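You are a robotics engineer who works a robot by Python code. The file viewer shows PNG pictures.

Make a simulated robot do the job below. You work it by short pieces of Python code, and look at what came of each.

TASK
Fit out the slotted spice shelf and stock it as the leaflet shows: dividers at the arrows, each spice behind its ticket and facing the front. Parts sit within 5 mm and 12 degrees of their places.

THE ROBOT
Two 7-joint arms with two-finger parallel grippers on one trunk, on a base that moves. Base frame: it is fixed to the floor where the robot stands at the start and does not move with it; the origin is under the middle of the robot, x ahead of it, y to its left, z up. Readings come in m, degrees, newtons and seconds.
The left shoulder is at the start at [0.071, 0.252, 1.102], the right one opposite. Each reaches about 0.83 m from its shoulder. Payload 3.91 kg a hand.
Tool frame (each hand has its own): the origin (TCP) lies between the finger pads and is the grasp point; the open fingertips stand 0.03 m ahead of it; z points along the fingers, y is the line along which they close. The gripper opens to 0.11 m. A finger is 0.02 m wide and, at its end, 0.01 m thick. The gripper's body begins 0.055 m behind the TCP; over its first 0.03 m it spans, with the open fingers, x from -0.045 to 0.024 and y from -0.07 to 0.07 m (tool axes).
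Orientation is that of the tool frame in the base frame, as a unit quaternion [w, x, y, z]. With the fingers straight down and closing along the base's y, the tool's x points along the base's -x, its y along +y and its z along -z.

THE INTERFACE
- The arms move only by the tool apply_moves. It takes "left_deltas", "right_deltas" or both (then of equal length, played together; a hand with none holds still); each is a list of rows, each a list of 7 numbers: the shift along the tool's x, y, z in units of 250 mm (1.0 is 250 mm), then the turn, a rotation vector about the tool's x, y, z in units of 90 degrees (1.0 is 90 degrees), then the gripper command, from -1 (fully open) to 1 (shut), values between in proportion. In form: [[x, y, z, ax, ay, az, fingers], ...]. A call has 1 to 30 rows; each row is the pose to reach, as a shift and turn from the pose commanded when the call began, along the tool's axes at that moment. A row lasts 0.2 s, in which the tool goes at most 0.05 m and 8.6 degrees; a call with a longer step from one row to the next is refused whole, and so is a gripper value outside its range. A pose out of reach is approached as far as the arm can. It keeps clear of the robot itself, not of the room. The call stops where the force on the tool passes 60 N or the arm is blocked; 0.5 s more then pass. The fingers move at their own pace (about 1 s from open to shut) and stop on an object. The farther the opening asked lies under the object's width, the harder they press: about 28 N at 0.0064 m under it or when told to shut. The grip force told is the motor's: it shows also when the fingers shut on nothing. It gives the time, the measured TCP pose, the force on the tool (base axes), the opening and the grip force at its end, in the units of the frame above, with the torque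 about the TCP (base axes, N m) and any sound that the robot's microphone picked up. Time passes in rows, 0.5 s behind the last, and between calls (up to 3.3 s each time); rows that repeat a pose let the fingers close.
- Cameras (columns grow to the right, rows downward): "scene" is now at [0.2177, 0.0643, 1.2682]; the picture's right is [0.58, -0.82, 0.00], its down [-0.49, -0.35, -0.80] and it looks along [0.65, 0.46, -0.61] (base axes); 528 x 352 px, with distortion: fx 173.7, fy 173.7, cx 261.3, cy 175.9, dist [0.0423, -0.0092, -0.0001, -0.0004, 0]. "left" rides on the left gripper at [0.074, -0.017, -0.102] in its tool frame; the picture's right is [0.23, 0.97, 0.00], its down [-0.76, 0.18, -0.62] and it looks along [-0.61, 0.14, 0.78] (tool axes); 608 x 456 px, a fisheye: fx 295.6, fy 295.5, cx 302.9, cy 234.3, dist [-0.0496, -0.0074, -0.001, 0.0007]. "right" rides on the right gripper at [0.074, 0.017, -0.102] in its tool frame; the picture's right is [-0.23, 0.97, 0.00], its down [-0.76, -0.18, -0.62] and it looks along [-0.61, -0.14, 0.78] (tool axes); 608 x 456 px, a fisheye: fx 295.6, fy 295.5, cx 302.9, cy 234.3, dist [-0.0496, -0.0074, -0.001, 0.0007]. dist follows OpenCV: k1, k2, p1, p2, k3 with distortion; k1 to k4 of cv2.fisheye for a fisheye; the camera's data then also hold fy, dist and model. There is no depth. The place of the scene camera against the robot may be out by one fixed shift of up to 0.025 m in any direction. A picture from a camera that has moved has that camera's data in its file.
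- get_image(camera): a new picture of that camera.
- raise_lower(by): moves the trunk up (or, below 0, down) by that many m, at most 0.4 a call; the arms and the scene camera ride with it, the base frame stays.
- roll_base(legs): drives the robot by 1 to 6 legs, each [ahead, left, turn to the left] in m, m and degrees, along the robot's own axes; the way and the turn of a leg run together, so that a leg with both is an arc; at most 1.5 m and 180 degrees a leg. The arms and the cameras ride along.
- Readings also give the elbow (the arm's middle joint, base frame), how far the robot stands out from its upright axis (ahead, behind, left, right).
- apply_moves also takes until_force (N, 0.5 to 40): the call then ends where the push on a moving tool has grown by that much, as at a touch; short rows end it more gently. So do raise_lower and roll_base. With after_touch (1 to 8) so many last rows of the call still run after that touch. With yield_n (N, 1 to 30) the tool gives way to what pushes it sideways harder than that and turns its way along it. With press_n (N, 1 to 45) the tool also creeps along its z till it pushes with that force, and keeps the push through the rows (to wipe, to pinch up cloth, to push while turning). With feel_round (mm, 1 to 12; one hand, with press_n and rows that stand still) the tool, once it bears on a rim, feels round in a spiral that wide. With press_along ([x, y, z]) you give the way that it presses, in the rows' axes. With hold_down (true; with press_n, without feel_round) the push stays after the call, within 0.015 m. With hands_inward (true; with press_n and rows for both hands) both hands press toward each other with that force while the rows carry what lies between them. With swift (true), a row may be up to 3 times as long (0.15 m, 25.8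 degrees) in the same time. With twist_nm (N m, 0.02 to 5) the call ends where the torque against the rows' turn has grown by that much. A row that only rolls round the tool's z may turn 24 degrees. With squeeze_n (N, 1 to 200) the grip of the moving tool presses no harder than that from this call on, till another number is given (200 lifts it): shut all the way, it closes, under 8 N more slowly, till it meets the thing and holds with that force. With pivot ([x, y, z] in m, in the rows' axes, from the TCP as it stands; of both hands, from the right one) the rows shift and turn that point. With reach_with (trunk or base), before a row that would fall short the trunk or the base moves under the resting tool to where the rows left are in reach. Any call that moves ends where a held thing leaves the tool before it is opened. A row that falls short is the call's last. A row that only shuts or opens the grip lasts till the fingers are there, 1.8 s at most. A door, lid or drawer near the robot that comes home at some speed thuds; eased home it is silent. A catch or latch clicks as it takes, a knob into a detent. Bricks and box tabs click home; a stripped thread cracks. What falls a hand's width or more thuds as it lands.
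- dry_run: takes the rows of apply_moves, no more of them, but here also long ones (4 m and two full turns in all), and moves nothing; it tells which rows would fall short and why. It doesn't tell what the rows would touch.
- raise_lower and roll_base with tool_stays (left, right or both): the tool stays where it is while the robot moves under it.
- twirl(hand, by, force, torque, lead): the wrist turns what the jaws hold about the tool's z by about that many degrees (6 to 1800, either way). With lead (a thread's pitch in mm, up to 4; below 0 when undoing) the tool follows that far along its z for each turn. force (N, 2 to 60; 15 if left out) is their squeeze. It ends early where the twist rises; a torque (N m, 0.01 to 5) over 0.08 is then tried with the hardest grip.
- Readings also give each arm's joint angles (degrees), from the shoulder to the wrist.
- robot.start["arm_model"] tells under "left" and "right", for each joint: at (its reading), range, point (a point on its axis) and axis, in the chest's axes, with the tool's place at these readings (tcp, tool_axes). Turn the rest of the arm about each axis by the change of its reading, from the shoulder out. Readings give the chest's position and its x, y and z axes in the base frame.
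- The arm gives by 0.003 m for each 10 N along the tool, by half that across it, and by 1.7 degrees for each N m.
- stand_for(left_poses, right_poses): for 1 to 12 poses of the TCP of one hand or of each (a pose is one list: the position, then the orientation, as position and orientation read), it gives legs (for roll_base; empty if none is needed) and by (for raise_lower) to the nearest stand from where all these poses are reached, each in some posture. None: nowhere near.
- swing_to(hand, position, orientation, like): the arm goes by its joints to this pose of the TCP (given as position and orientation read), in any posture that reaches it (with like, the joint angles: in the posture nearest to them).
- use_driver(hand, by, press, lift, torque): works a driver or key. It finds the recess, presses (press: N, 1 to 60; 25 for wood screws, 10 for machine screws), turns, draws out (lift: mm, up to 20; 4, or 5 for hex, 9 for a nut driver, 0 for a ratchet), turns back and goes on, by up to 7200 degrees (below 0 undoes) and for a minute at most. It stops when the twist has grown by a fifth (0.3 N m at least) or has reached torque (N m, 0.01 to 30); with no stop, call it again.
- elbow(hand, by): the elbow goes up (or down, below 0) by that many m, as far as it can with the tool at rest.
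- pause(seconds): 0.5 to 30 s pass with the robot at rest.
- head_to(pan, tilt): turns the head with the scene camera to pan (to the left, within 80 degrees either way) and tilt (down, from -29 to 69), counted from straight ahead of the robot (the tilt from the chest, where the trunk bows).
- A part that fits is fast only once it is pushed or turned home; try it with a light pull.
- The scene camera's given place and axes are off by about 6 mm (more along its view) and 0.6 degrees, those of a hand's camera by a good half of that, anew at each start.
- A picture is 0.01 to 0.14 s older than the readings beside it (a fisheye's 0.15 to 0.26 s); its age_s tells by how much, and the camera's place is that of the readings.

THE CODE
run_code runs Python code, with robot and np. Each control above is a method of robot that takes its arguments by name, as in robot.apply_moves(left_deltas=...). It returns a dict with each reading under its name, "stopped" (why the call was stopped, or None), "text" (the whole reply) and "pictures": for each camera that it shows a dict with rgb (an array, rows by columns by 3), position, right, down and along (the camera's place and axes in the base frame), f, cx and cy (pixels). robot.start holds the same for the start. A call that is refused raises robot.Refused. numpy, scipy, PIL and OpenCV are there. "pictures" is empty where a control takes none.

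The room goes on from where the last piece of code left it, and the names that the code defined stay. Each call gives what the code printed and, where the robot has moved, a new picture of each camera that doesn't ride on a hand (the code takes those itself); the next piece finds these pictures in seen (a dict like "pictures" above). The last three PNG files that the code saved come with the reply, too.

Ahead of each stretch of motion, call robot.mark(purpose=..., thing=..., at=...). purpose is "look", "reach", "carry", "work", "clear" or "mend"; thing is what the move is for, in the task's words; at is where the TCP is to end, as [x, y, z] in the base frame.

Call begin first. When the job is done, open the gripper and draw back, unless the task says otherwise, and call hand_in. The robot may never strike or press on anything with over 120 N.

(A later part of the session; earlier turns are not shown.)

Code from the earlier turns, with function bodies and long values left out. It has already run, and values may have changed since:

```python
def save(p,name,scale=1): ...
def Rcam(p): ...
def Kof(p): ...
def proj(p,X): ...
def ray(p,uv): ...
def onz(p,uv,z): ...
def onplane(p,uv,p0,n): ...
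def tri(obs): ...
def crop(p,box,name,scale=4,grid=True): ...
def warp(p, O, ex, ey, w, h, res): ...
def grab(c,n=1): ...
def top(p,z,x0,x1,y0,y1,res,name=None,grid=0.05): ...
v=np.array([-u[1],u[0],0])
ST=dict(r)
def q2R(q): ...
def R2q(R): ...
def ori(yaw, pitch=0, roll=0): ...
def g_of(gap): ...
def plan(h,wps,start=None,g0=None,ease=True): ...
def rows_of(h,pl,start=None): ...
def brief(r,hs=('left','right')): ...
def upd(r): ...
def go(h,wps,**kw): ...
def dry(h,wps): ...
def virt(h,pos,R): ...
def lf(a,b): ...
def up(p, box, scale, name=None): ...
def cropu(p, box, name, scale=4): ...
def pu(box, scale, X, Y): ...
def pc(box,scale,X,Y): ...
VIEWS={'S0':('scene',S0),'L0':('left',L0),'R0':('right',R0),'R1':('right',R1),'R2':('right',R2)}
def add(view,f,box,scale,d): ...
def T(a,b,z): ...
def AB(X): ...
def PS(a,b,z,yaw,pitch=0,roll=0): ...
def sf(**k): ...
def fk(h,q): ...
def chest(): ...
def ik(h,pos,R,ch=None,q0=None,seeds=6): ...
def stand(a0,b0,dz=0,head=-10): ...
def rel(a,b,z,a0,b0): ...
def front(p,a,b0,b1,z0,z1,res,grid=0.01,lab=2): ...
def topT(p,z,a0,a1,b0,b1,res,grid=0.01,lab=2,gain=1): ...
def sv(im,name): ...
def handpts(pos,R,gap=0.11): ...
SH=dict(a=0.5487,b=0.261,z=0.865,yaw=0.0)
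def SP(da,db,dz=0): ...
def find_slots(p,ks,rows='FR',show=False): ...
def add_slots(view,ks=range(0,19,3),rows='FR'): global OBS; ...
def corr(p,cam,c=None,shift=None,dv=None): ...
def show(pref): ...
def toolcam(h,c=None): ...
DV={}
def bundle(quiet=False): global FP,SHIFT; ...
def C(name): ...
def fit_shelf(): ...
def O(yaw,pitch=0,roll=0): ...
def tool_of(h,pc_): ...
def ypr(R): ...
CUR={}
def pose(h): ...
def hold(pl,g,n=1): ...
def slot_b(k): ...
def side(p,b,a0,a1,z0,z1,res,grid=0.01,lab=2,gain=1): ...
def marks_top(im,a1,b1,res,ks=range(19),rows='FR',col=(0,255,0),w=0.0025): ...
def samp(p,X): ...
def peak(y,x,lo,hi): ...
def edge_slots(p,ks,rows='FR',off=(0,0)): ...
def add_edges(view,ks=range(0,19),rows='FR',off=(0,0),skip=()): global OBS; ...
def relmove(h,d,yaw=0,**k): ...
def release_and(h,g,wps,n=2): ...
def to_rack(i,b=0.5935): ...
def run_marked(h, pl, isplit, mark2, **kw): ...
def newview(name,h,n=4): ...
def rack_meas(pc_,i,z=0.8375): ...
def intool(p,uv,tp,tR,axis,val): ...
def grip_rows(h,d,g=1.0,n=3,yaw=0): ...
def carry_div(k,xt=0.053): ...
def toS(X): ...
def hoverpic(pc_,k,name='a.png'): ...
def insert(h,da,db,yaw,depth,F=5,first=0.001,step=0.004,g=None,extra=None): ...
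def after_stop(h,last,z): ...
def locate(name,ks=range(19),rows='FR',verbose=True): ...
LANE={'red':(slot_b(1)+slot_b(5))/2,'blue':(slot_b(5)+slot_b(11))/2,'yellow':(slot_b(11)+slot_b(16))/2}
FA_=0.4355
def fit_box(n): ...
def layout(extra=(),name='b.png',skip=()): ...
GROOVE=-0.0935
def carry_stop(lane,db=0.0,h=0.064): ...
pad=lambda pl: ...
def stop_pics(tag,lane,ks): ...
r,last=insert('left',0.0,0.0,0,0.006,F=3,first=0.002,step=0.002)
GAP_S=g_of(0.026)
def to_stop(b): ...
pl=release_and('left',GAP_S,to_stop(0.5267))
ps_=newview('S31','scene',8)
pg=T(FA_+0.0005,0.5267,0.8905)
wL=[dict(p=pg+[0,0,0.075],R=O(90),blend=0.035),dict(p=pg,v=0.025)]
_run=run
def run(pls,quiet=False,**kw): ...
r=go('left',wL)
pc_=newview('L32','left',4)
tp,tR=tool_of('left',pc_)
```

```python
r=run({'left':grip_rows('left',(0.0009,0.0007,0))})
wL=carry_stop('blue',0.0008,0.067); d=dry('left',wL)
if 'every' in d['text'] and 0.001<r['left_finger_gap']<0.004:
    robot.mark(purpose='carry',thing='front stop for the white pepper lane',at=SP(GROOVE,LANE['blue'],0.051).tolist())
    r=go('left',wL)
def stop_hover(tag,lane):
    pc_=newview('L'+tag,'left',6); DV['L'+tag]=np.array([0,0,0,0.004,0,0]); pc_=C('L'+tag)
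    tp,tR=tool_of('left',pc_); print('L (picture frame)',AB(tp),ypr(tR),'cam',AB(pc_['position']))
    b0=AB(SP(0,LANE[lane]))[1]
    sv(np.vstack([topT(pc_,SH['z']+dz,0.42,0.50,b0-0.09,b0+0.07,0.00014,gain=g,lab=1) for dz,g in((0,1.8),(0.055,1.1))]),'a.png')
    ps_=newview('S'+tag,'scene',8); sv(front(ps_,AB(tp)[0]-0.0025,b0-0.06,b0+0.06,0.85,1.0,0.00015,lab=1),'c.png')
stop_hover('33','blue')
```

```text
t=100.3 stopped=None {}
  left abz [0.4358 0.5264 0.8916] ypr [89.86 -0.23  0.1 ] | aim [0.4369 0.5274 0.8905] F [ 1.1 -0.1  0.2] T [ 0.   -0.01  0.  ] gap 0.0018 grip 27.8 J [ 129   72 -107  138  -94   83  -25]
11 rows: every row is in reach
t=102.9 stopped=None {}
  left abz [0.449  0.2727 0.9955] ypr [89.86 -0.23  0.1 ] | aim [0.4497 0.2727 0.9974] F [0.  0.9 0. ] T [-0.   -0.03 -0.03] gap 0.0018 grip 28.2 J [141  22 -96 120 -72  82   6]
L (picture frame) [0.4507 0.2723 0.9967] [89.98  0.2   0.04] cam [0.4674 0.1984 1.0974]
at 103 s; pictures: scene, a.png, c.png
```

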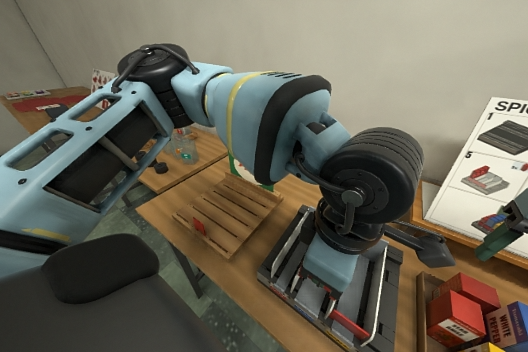

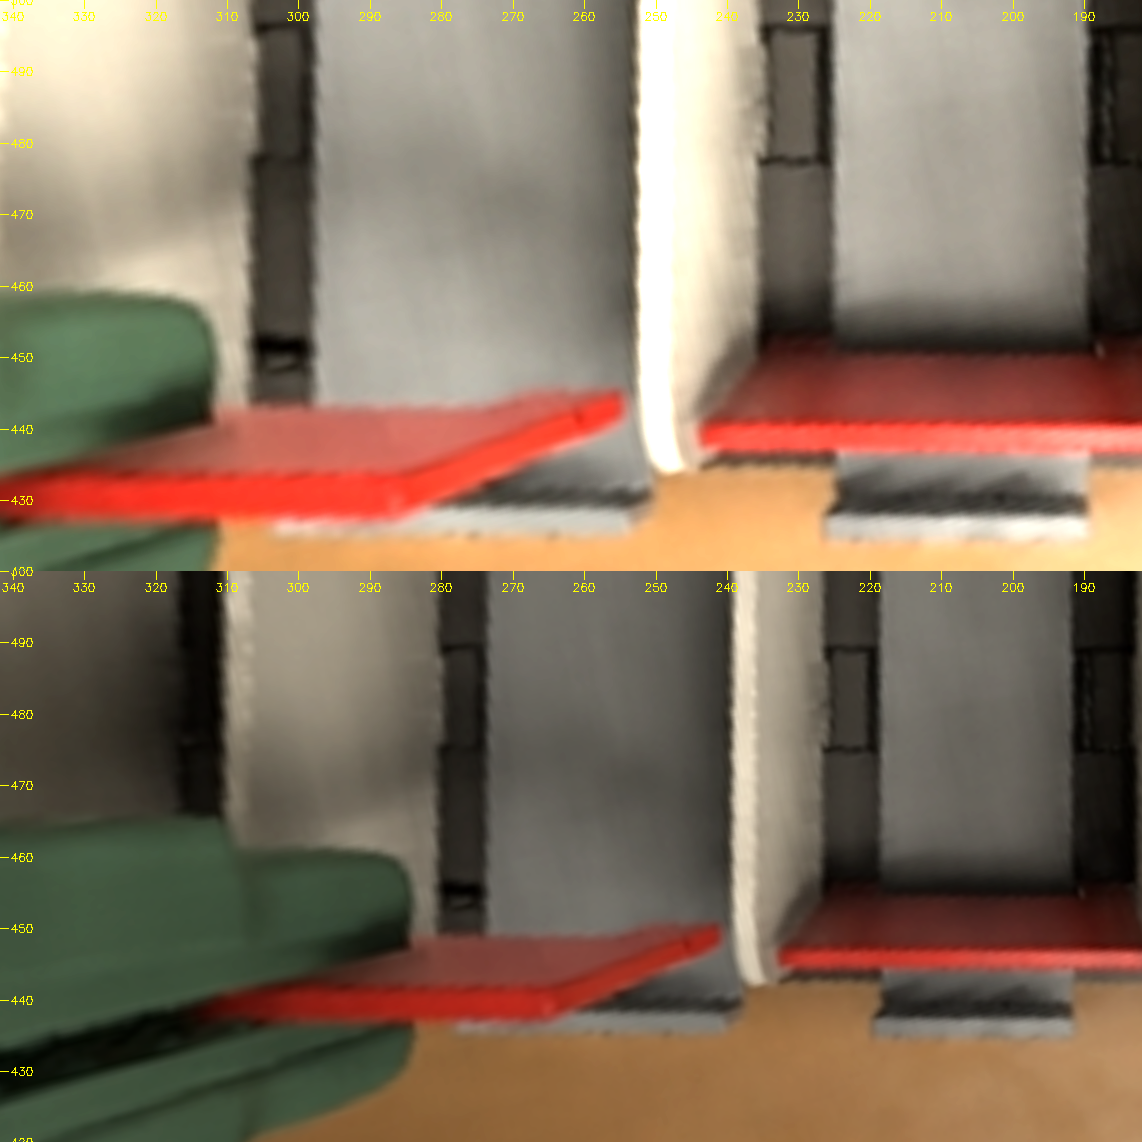

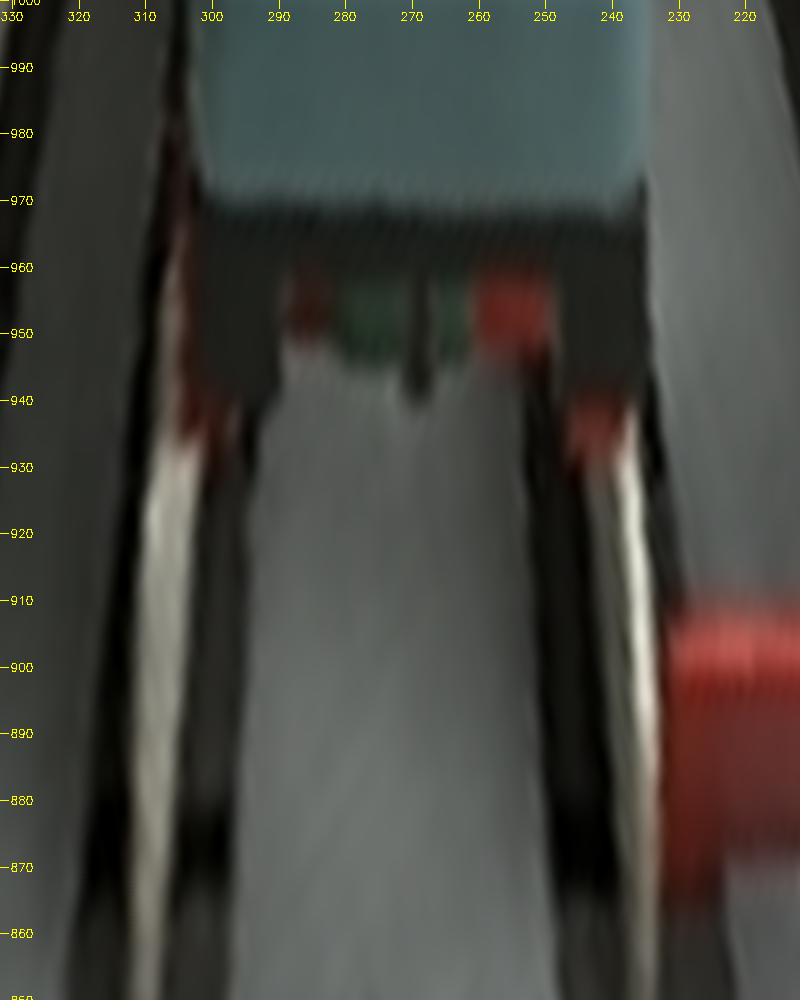

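```python
r,last=insert('left',0.0010,0.0011,0,0.057,F=2.5,first=0.001,step=0.005)
stop_hover('34','blue')
```

```text
t=105.9 stopped=None {}
  left abz [0.449  0.2744 0.9406] ypr [89.86 -0.23  0.1 ] | aim [0.4507 0.2738 0.9404] F [ 0.  -0.2 -0.2] T [-0.01 -0.03  0.03] gap 0.0018 grip 28.3 J [ 136   21 -102  122  -80   77    8]
went down by reading 0.0568
L (picture frame) [0.4516 0.2739 0.9381] [89.88  0.06  0.06] cam [0.4682 0.1997 1.0387]
at 106 s; pictures: scene, a.png, c.png
```

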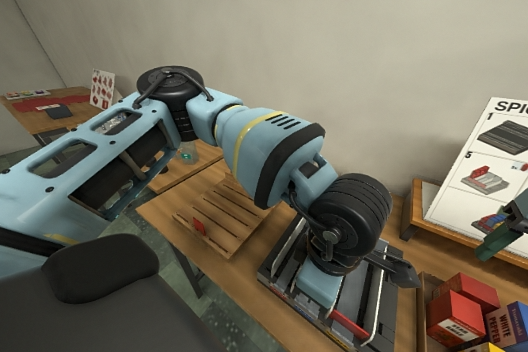

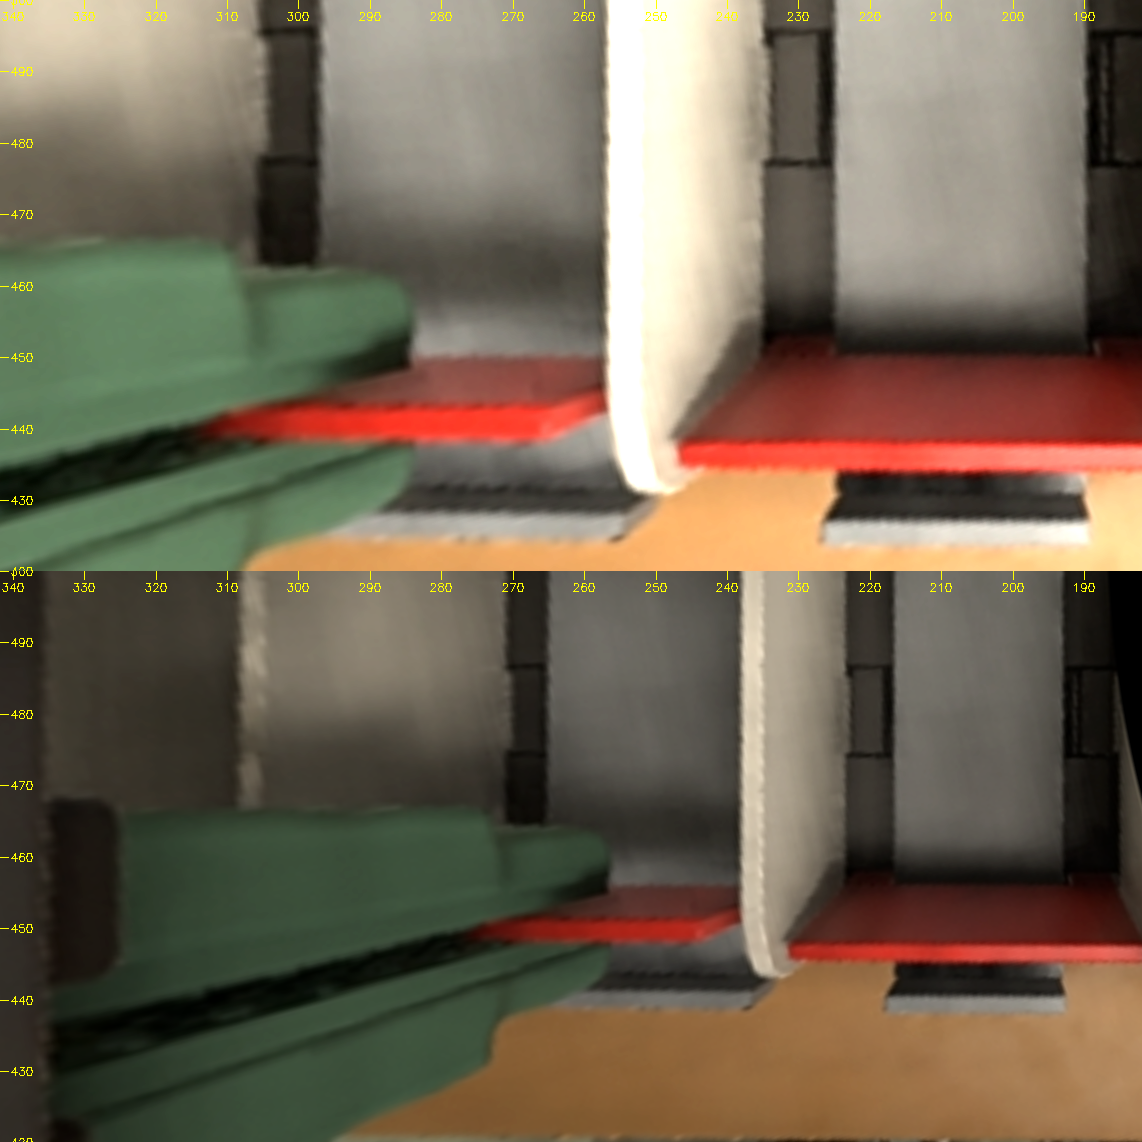

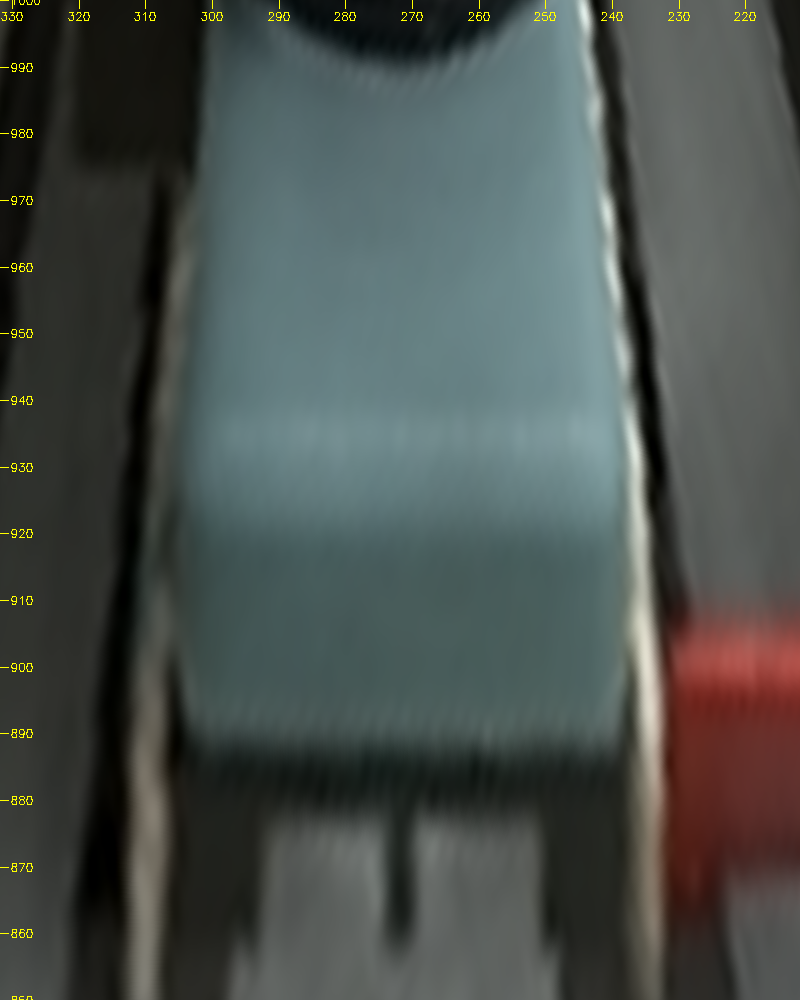

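```python
r,last=insert('left',-0.0003,-0.0008,0,0.0245,F=4,first=0.001,step=0.004)
stop_hover('35','blue')
```

```text
t=108.0 stopped=stopped in row 7 (left hand): the force on the tool changed by as much as was asked; the commanded pose now lies on the row's line, as far along as the tool got {'stopped in row 7 (left hand)': "the force on the tool changed by as much as was asked; the commanded pose now lies on the row's line, as far along as the tool got"}
  left abz [0.4507 0.2719 0.9228] ypr [89.86 -0.23  0.1 ] | aim [0.4504 0.273  0.9159] F [-0.2  0.1 -0.3] T [-0.01 -0.   -0.04] gap 0.0018 grip 28.6 J [ 134   21 -104  122  -82   76    8]
went down by reading 0.0176
L (picture frame) [0.4504 0.2725 0.9216] [89.89  0.02  0.13] cam [0.4671 0.1983 1.0221]
at 108 s; pictures: scene, a.png, c.png
```

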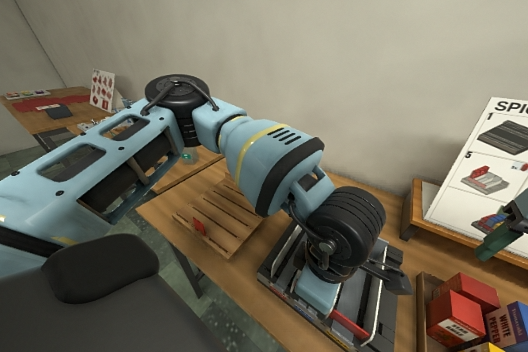

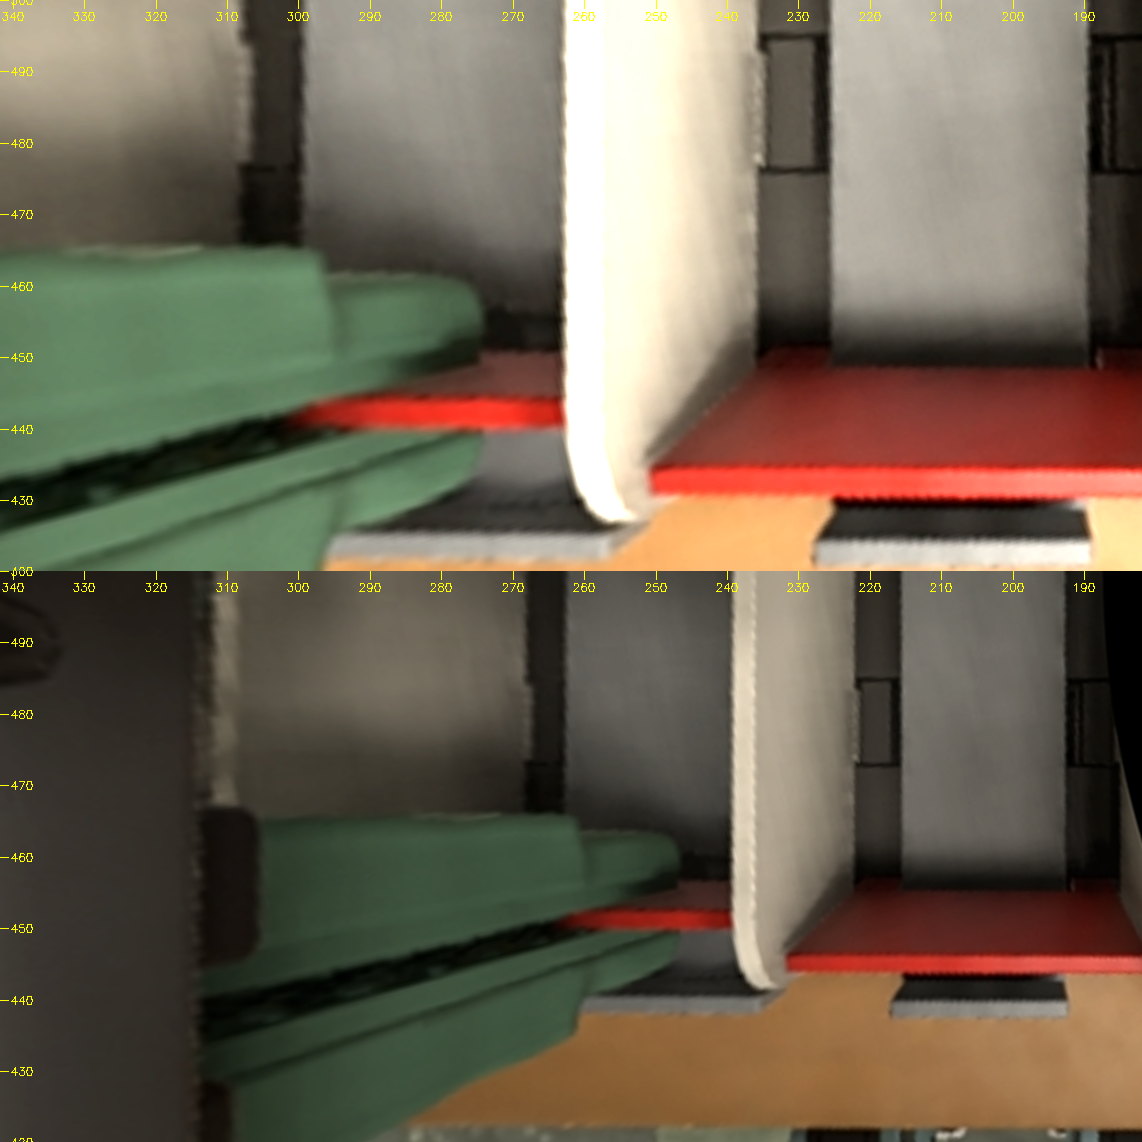

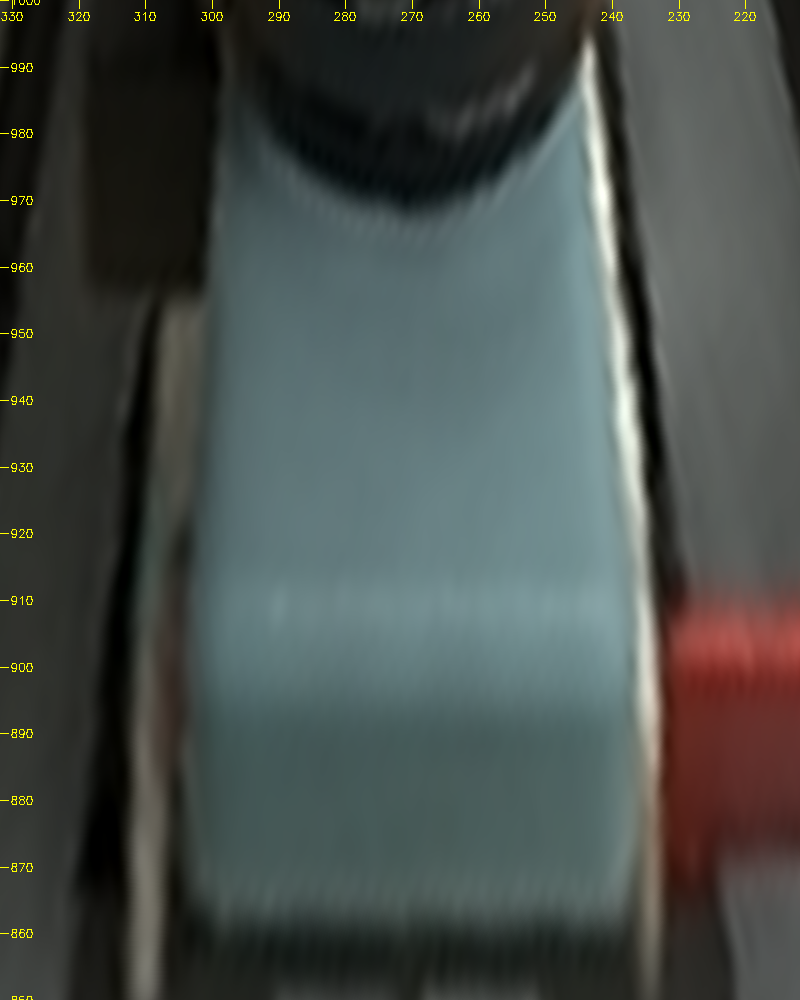

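```python
after_stop('left',last,0.9215)
robot.mark(purpose='clear',thing='front stop for the white pepper lane',at=(pose('left')[0]+[0,0,0.06]).tolist())
pl=release_and('left',GAP_S,to_stop(0.6026)); d=robot.dry_run(left_deltas=rows_of('left',pl)); print(d['text'])
if 'every' in d['text']:
    r=run_marked('left',pl,2,dict(purpose='reach',thing='front stop for the star anise lane',at=T(FA_,0.6026,0.8905).tolist()))
    pc_=newview('L36','left',4); tp,tR=tool_of('left',pc_); print('L',AB(tp),ypr(tR),AB(pc_['position']))
    sv(topT(pc_,0.8375,0.40,0.50,0.51,0.69,0.00015,gain=1.4),'a.png')
    ps_=newview('S36','scene',8); crop(VIEWS['S36'][1],(250,200,410,352),'c.png',6)
```

```text
every row is in reach
t=111.8 stopped=None {}
  left abz [0.4349 0.6009 0.8877] ypr [89.86 -0.23  0.1 ] | aim [0.436  0.6026 0.8905] F [-0.6  0.3 -0.6] T [ 0.02 -0.01 -0.04] gap 0.0258 grip 0.0 J [ 130   85 -108  134  -94   84  -42]
L [0.4358 0.6011 0.8881] [89.86 -0.15  0.24] [0.4527 0.5265 0.9883]
at 112 s; pictures: scene, a.png, c.png
```

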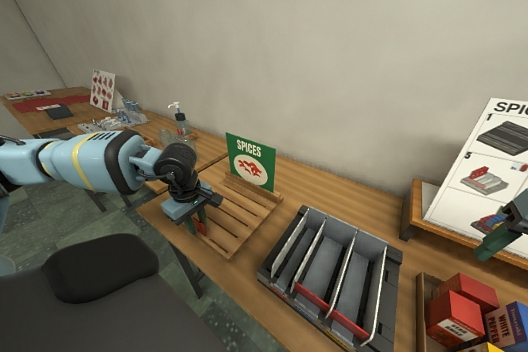

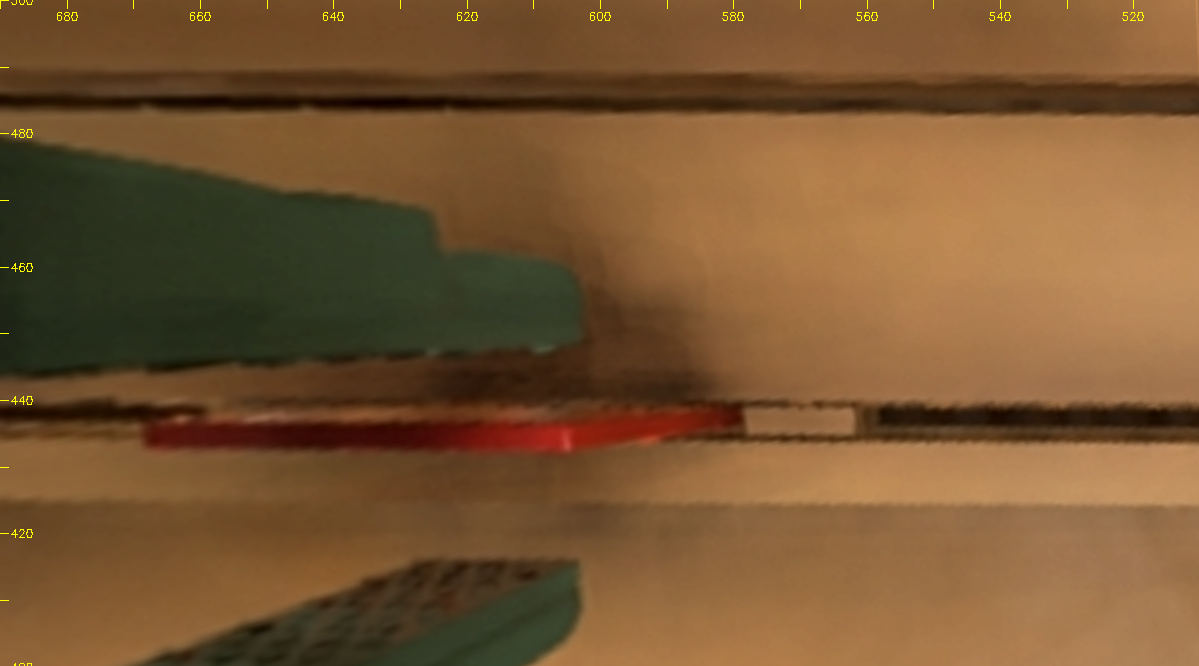

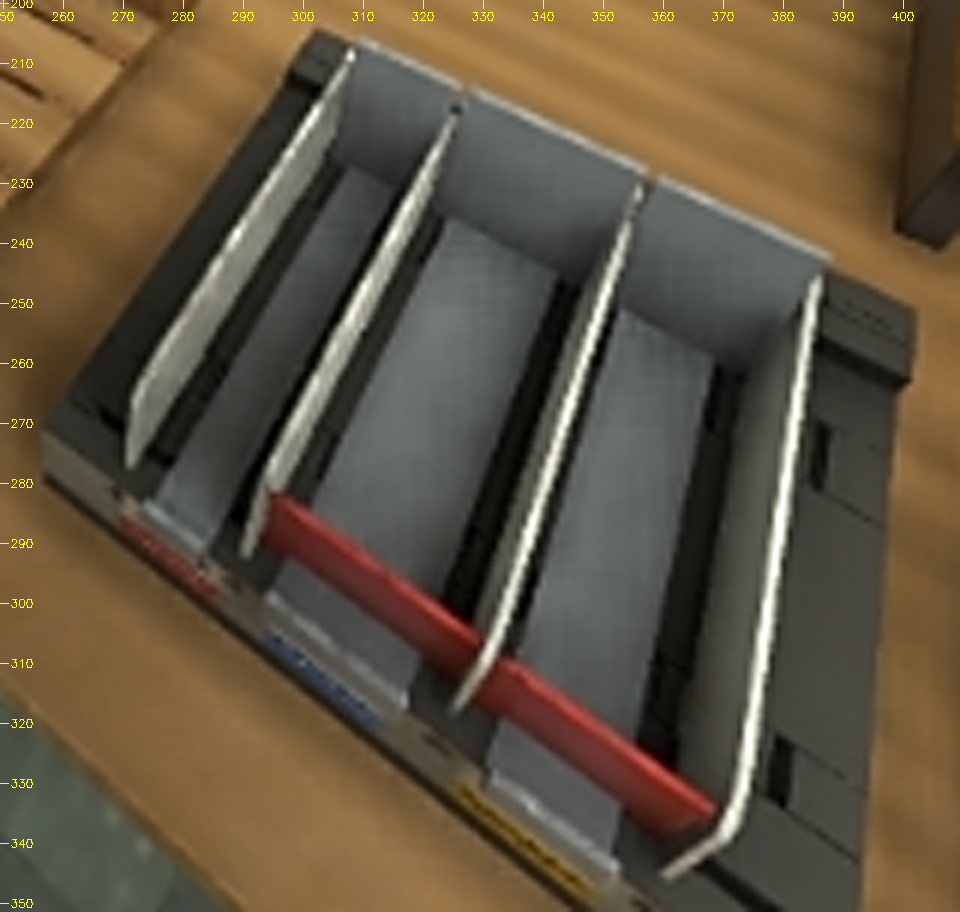

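```python
r=run({'left':grip_rows('left',(0.0018,0.0003,0))})
wL=carry_stop('red',0.0012,0.067); d=dry('left',wL)
if 'every' in d['text'] and 0.001<r['left_finger_gap']<0.004:
    robot.mark(purpose='carry',thing='front stop for the star anise lane',at=SP(GROOVE,LANE['red'],0.049).tolist())
    r=go('left',wL)
stop_hover('37','red')
```

```text
t=112.5 stopped=None {}
  left abz [0.437  0.6011 0.8889] ypr [89.86 -0.23  0.1 ] | aim [0.4378 0.6029 0.8905] F [-0.2 -0.   0.1] T [-0.03  0.   -0.01] gap 0.0025 grip 27.9 J [ 130   85 -108  133  -94   85  -42]
12 rows: every row is in reach
t=115.3 stopped=None {}
  left abz [0.4499 0.3312 0.9966] ypr [89.86 -0.16  0.01] | aim [0.4498 0.3331 0.9974] F [ 0.6 -0.7 -0.9] T [-0.05 -0.02 -0.01] gap 0.0025 grip 27.8 J [142  33 -98 126 -72  83   1]
L (picture frame) [0.4512 0.3311 0.9964] [90.01  0.14  0.01] cam [0.4678 0.2571 1.0971]
at 115 s; pictures: scene, a.png, c.png
```

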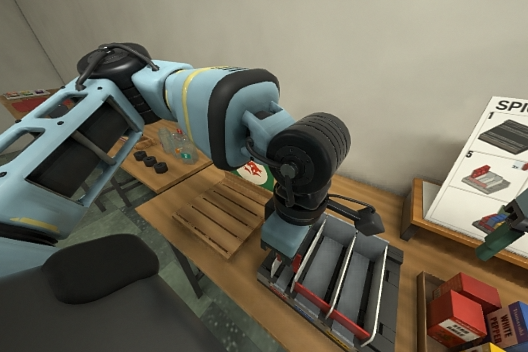

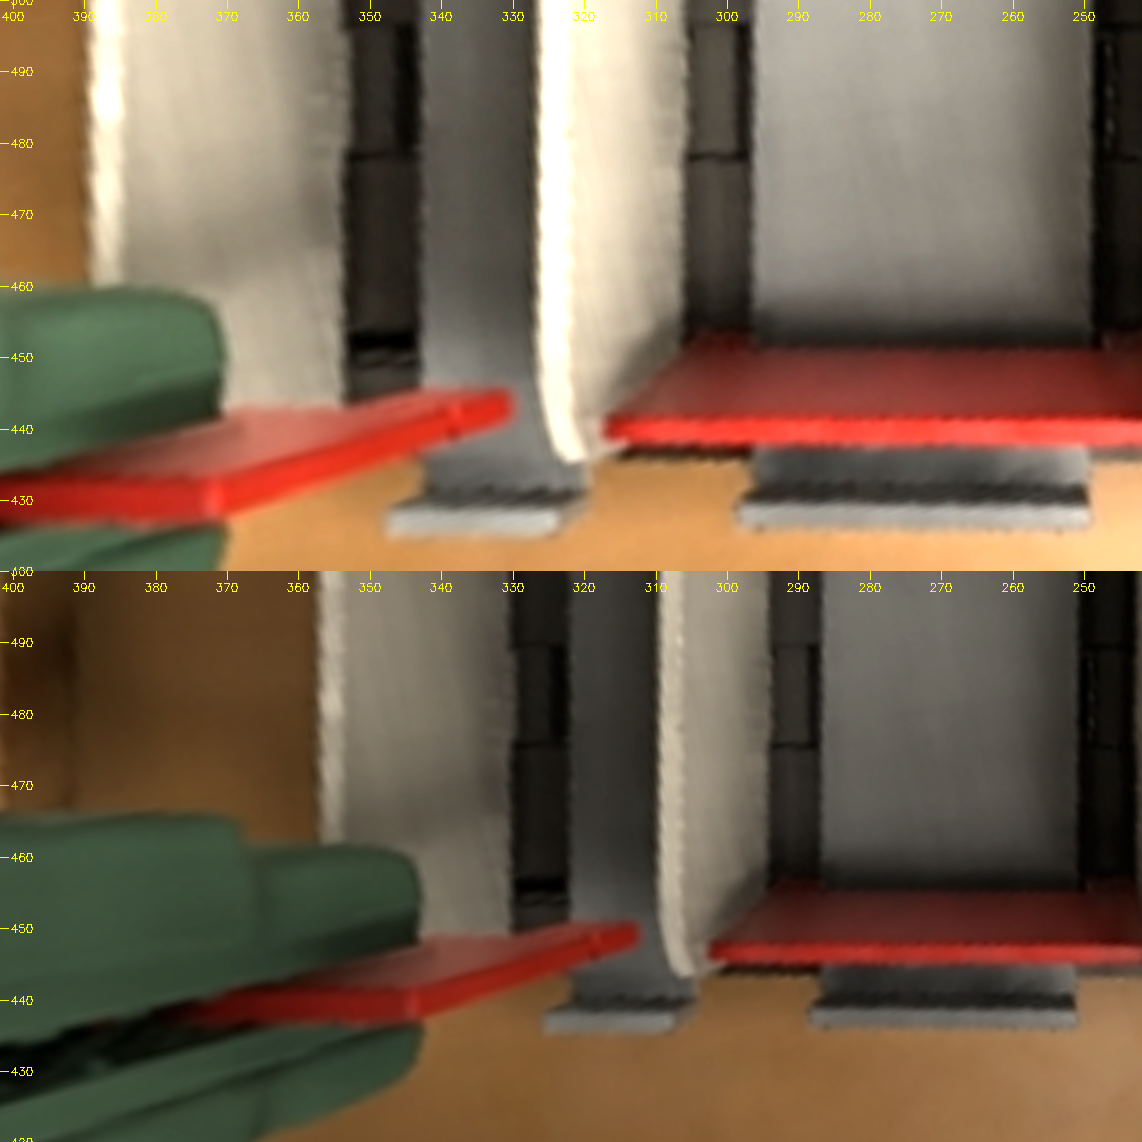

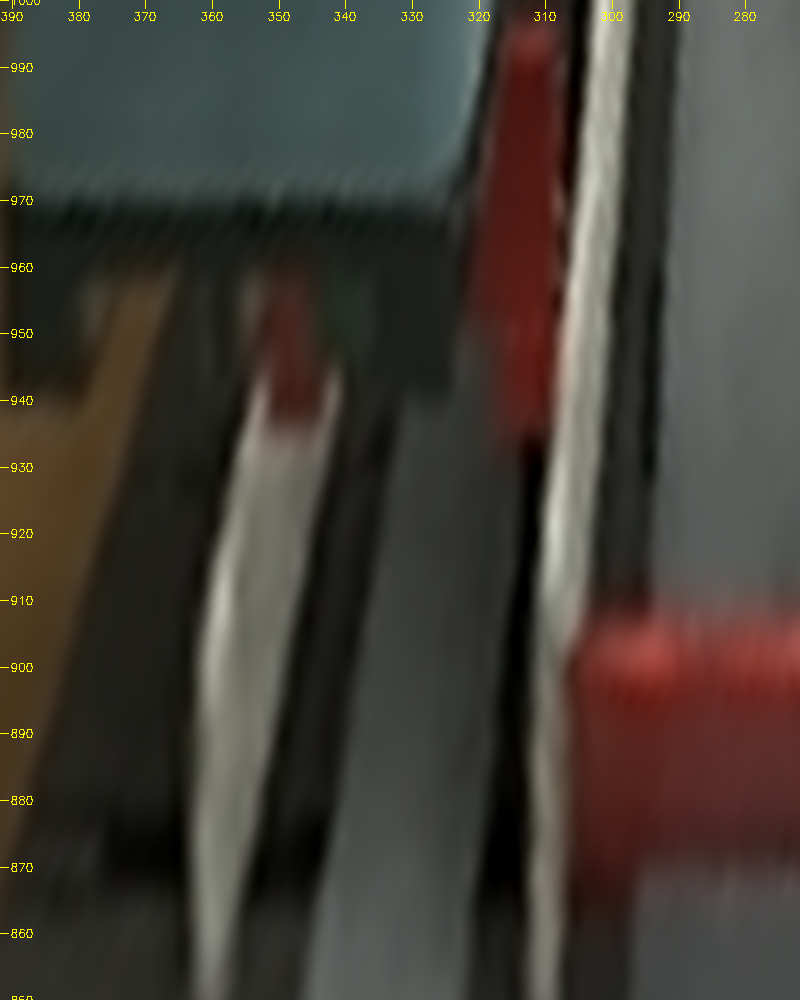

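```python
r,last=insert('left',0.0009,0.0014,0,0.081,F=3,first=0.002,step=0.005)
stop_hover('38','red')
```

```text
t=119.1 stopped=stopped in row 16 (left hand): the force on the tool changed by as much as was asked; the commanded pose now lies on the row's line, as far along as the tool got {'stopped in row 16 (left hand)': "the force on the tool changed by as much as was asked; the commanded pose now lies on the row's line, as far along as the tool got"}
  left abz [0.4497 0.3335 0.9285] ypr [89.86 -0.23  0.1 ] | aim [0.4507 0.3345 0.9164] F [-0.2 -0.6  0. ] T [ 0.02 -0.01  0.  ] gap 0.0025 grip 27.2 J [ 137   32 -105  129  -82   77    3]
went down by reading 0.0689
L (picture frame) [0.4516 0.3335 0.9276] [89.89  0.01  0.17] cam [0.4683 0.2592 1.0281]
at 119 s; pictures: scene, a.png, c.png
```

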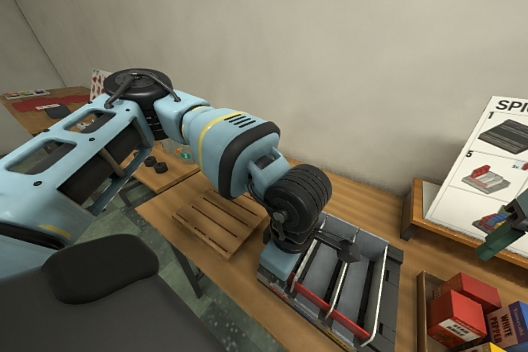

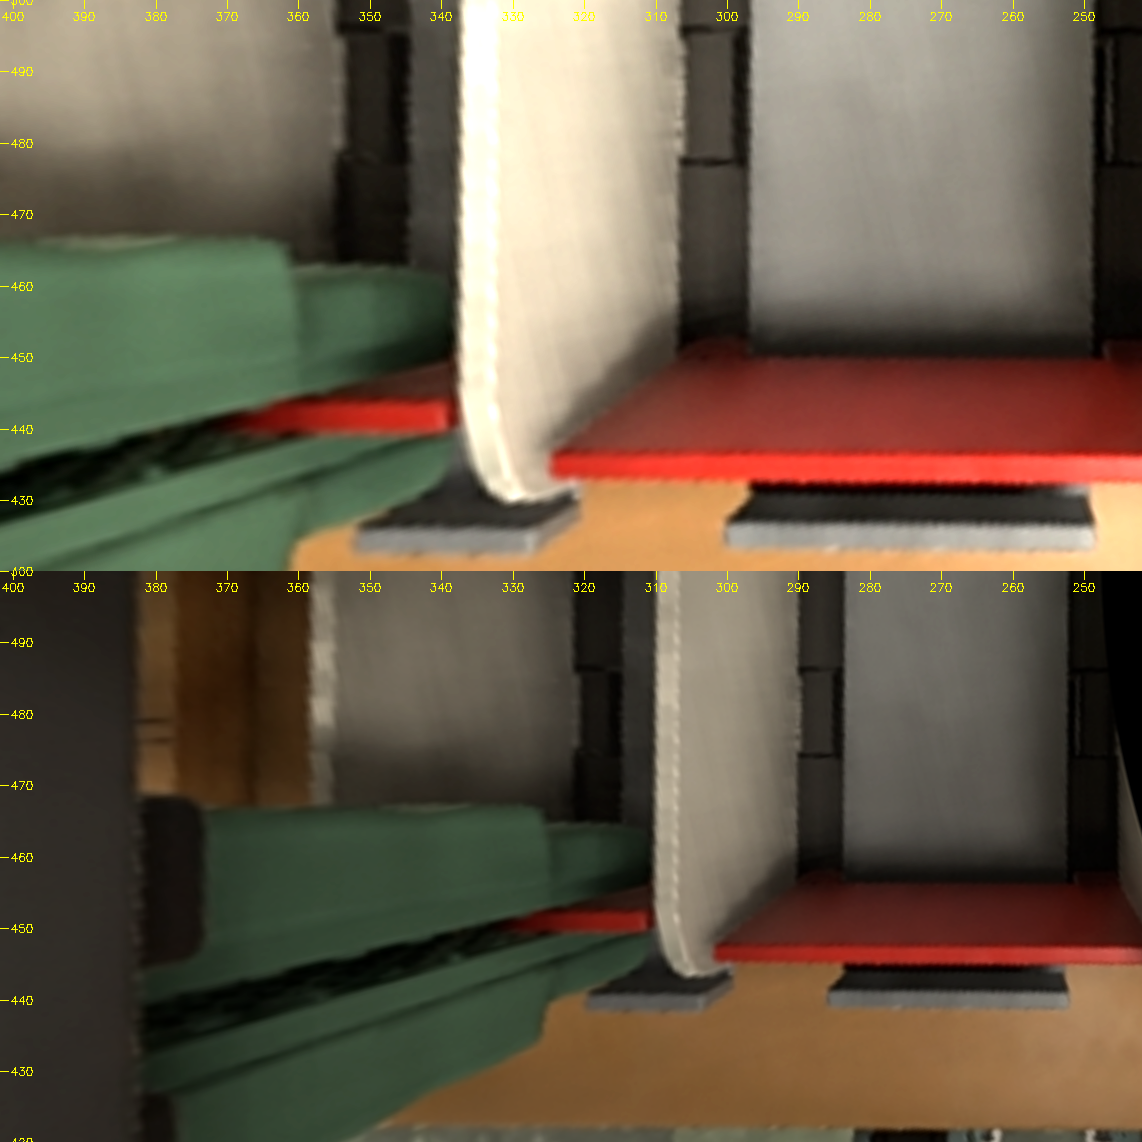

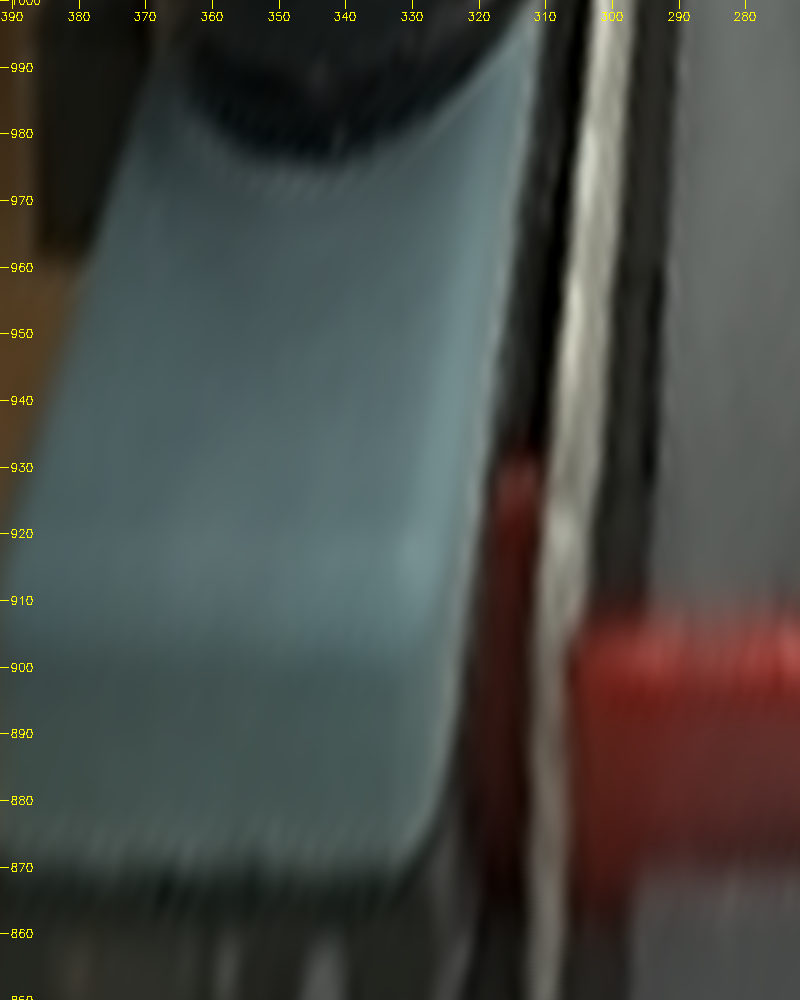

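```python
after_stop('left',last,0.9285)
p,R=pose('left'); p=p-0.001*v
pl=[(p+[0,0,dz],R,1.0) for dz in(0.0,-0.003,-0.006,-0.009,-0.012,-0.014)]
r=run({'left':pl},until_force=5); last=pl[-1]
stop_hover('39','red')
```

```text
t=120.8 stopped=stopped in row 6 (left hand): the force on the tool changed by as much as was asked; the commanded pose now lies on the row's line, as far along as the tool got {'stopped in row 6 (left hand)': "the force on the tool changed by as much as was asked; the commanded pose now lies on the row's line, as far along as the tool got"}
  left abz [0.45   0.3329 0.9185] ypr [89.86 -0.23  0.1 ] | aim [0.4507 0.3335 0.9145] F [-1.  -0.2  0. ] T [-0.02  0.03 -0.02] gap 0.0025 grip 27.9 J [ 135   32 -106  128  -84   76    4]
L (picture frame) [0.4524 0.3327 0.9178] [89.78  0.05  0.15] cam [0.469  0.2585 1.0183]
at 121 s; pictures: scene, a.png, c.png
```

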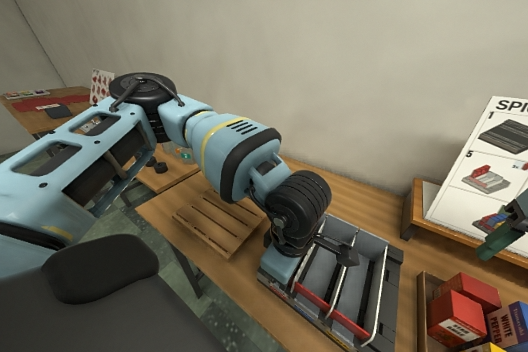

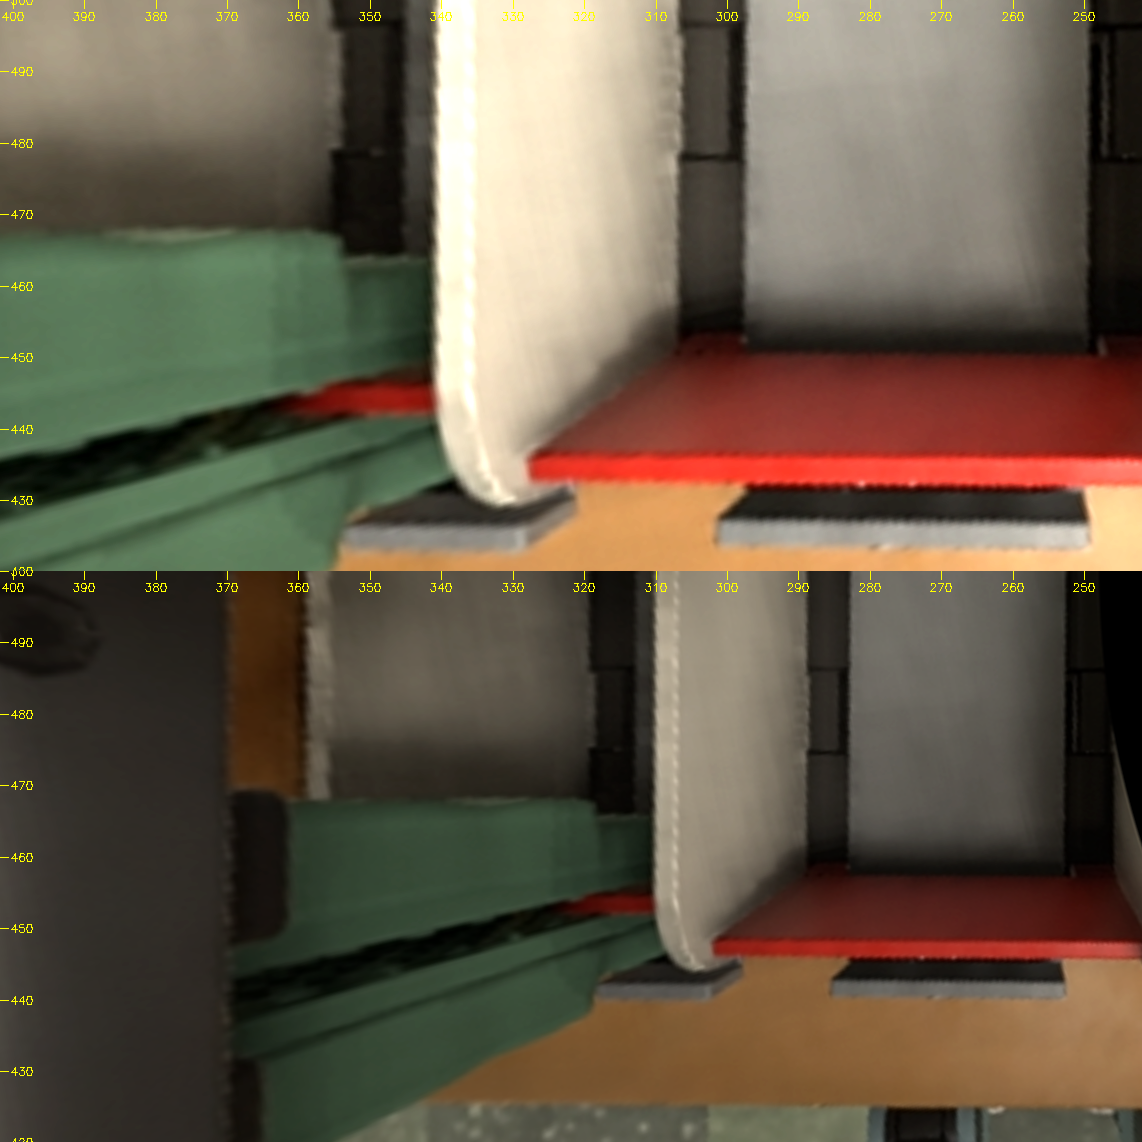

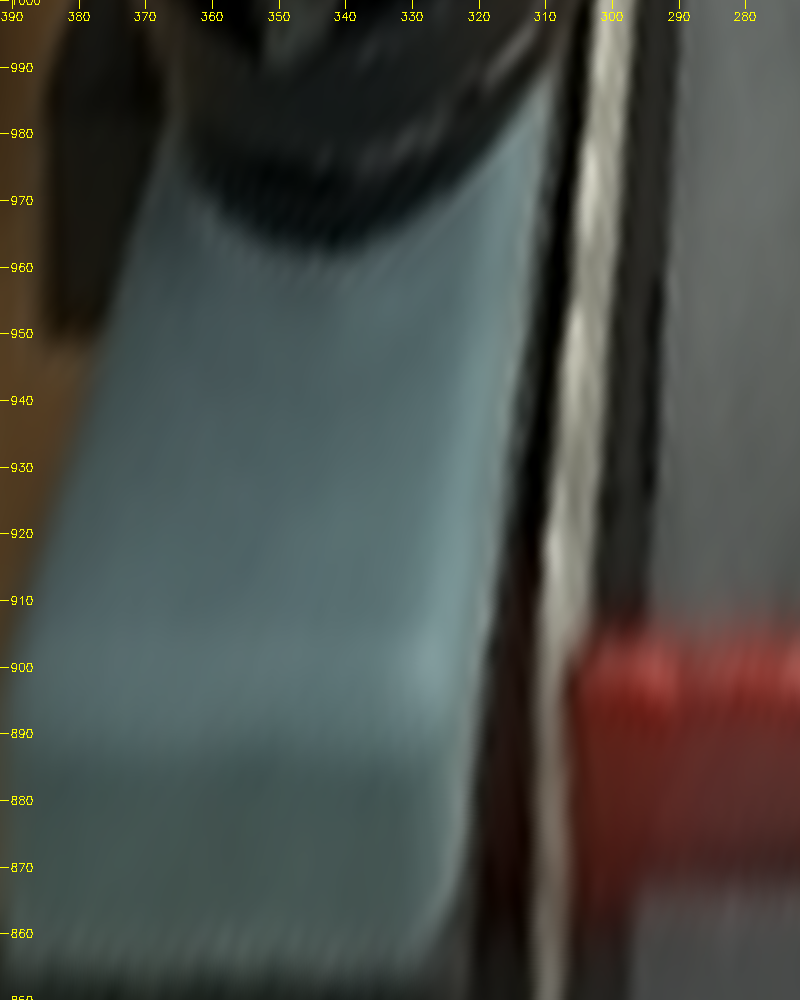

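```python
pr_=newview('R40','right',6); tpr,tRr=tool_of('right',pr_); print('R',AB(tpr),ypr(tRr),'cam',AB(pr_['position']),'reading',AB(ST['right_position']))
sv(topT(pr_,0.919,0.53,0.69,-0.14,0.10,0.0002,gain=1.3,lab=1),'a.png')
```

```text
R [0.6328 0.0292 1.022 ] [-0.74  0.33 -0.11] cam [0.5554 0.0476 1.1292] reading [0.6324 0.0273 1.0214]
at 121 s; pictures: a.png
```

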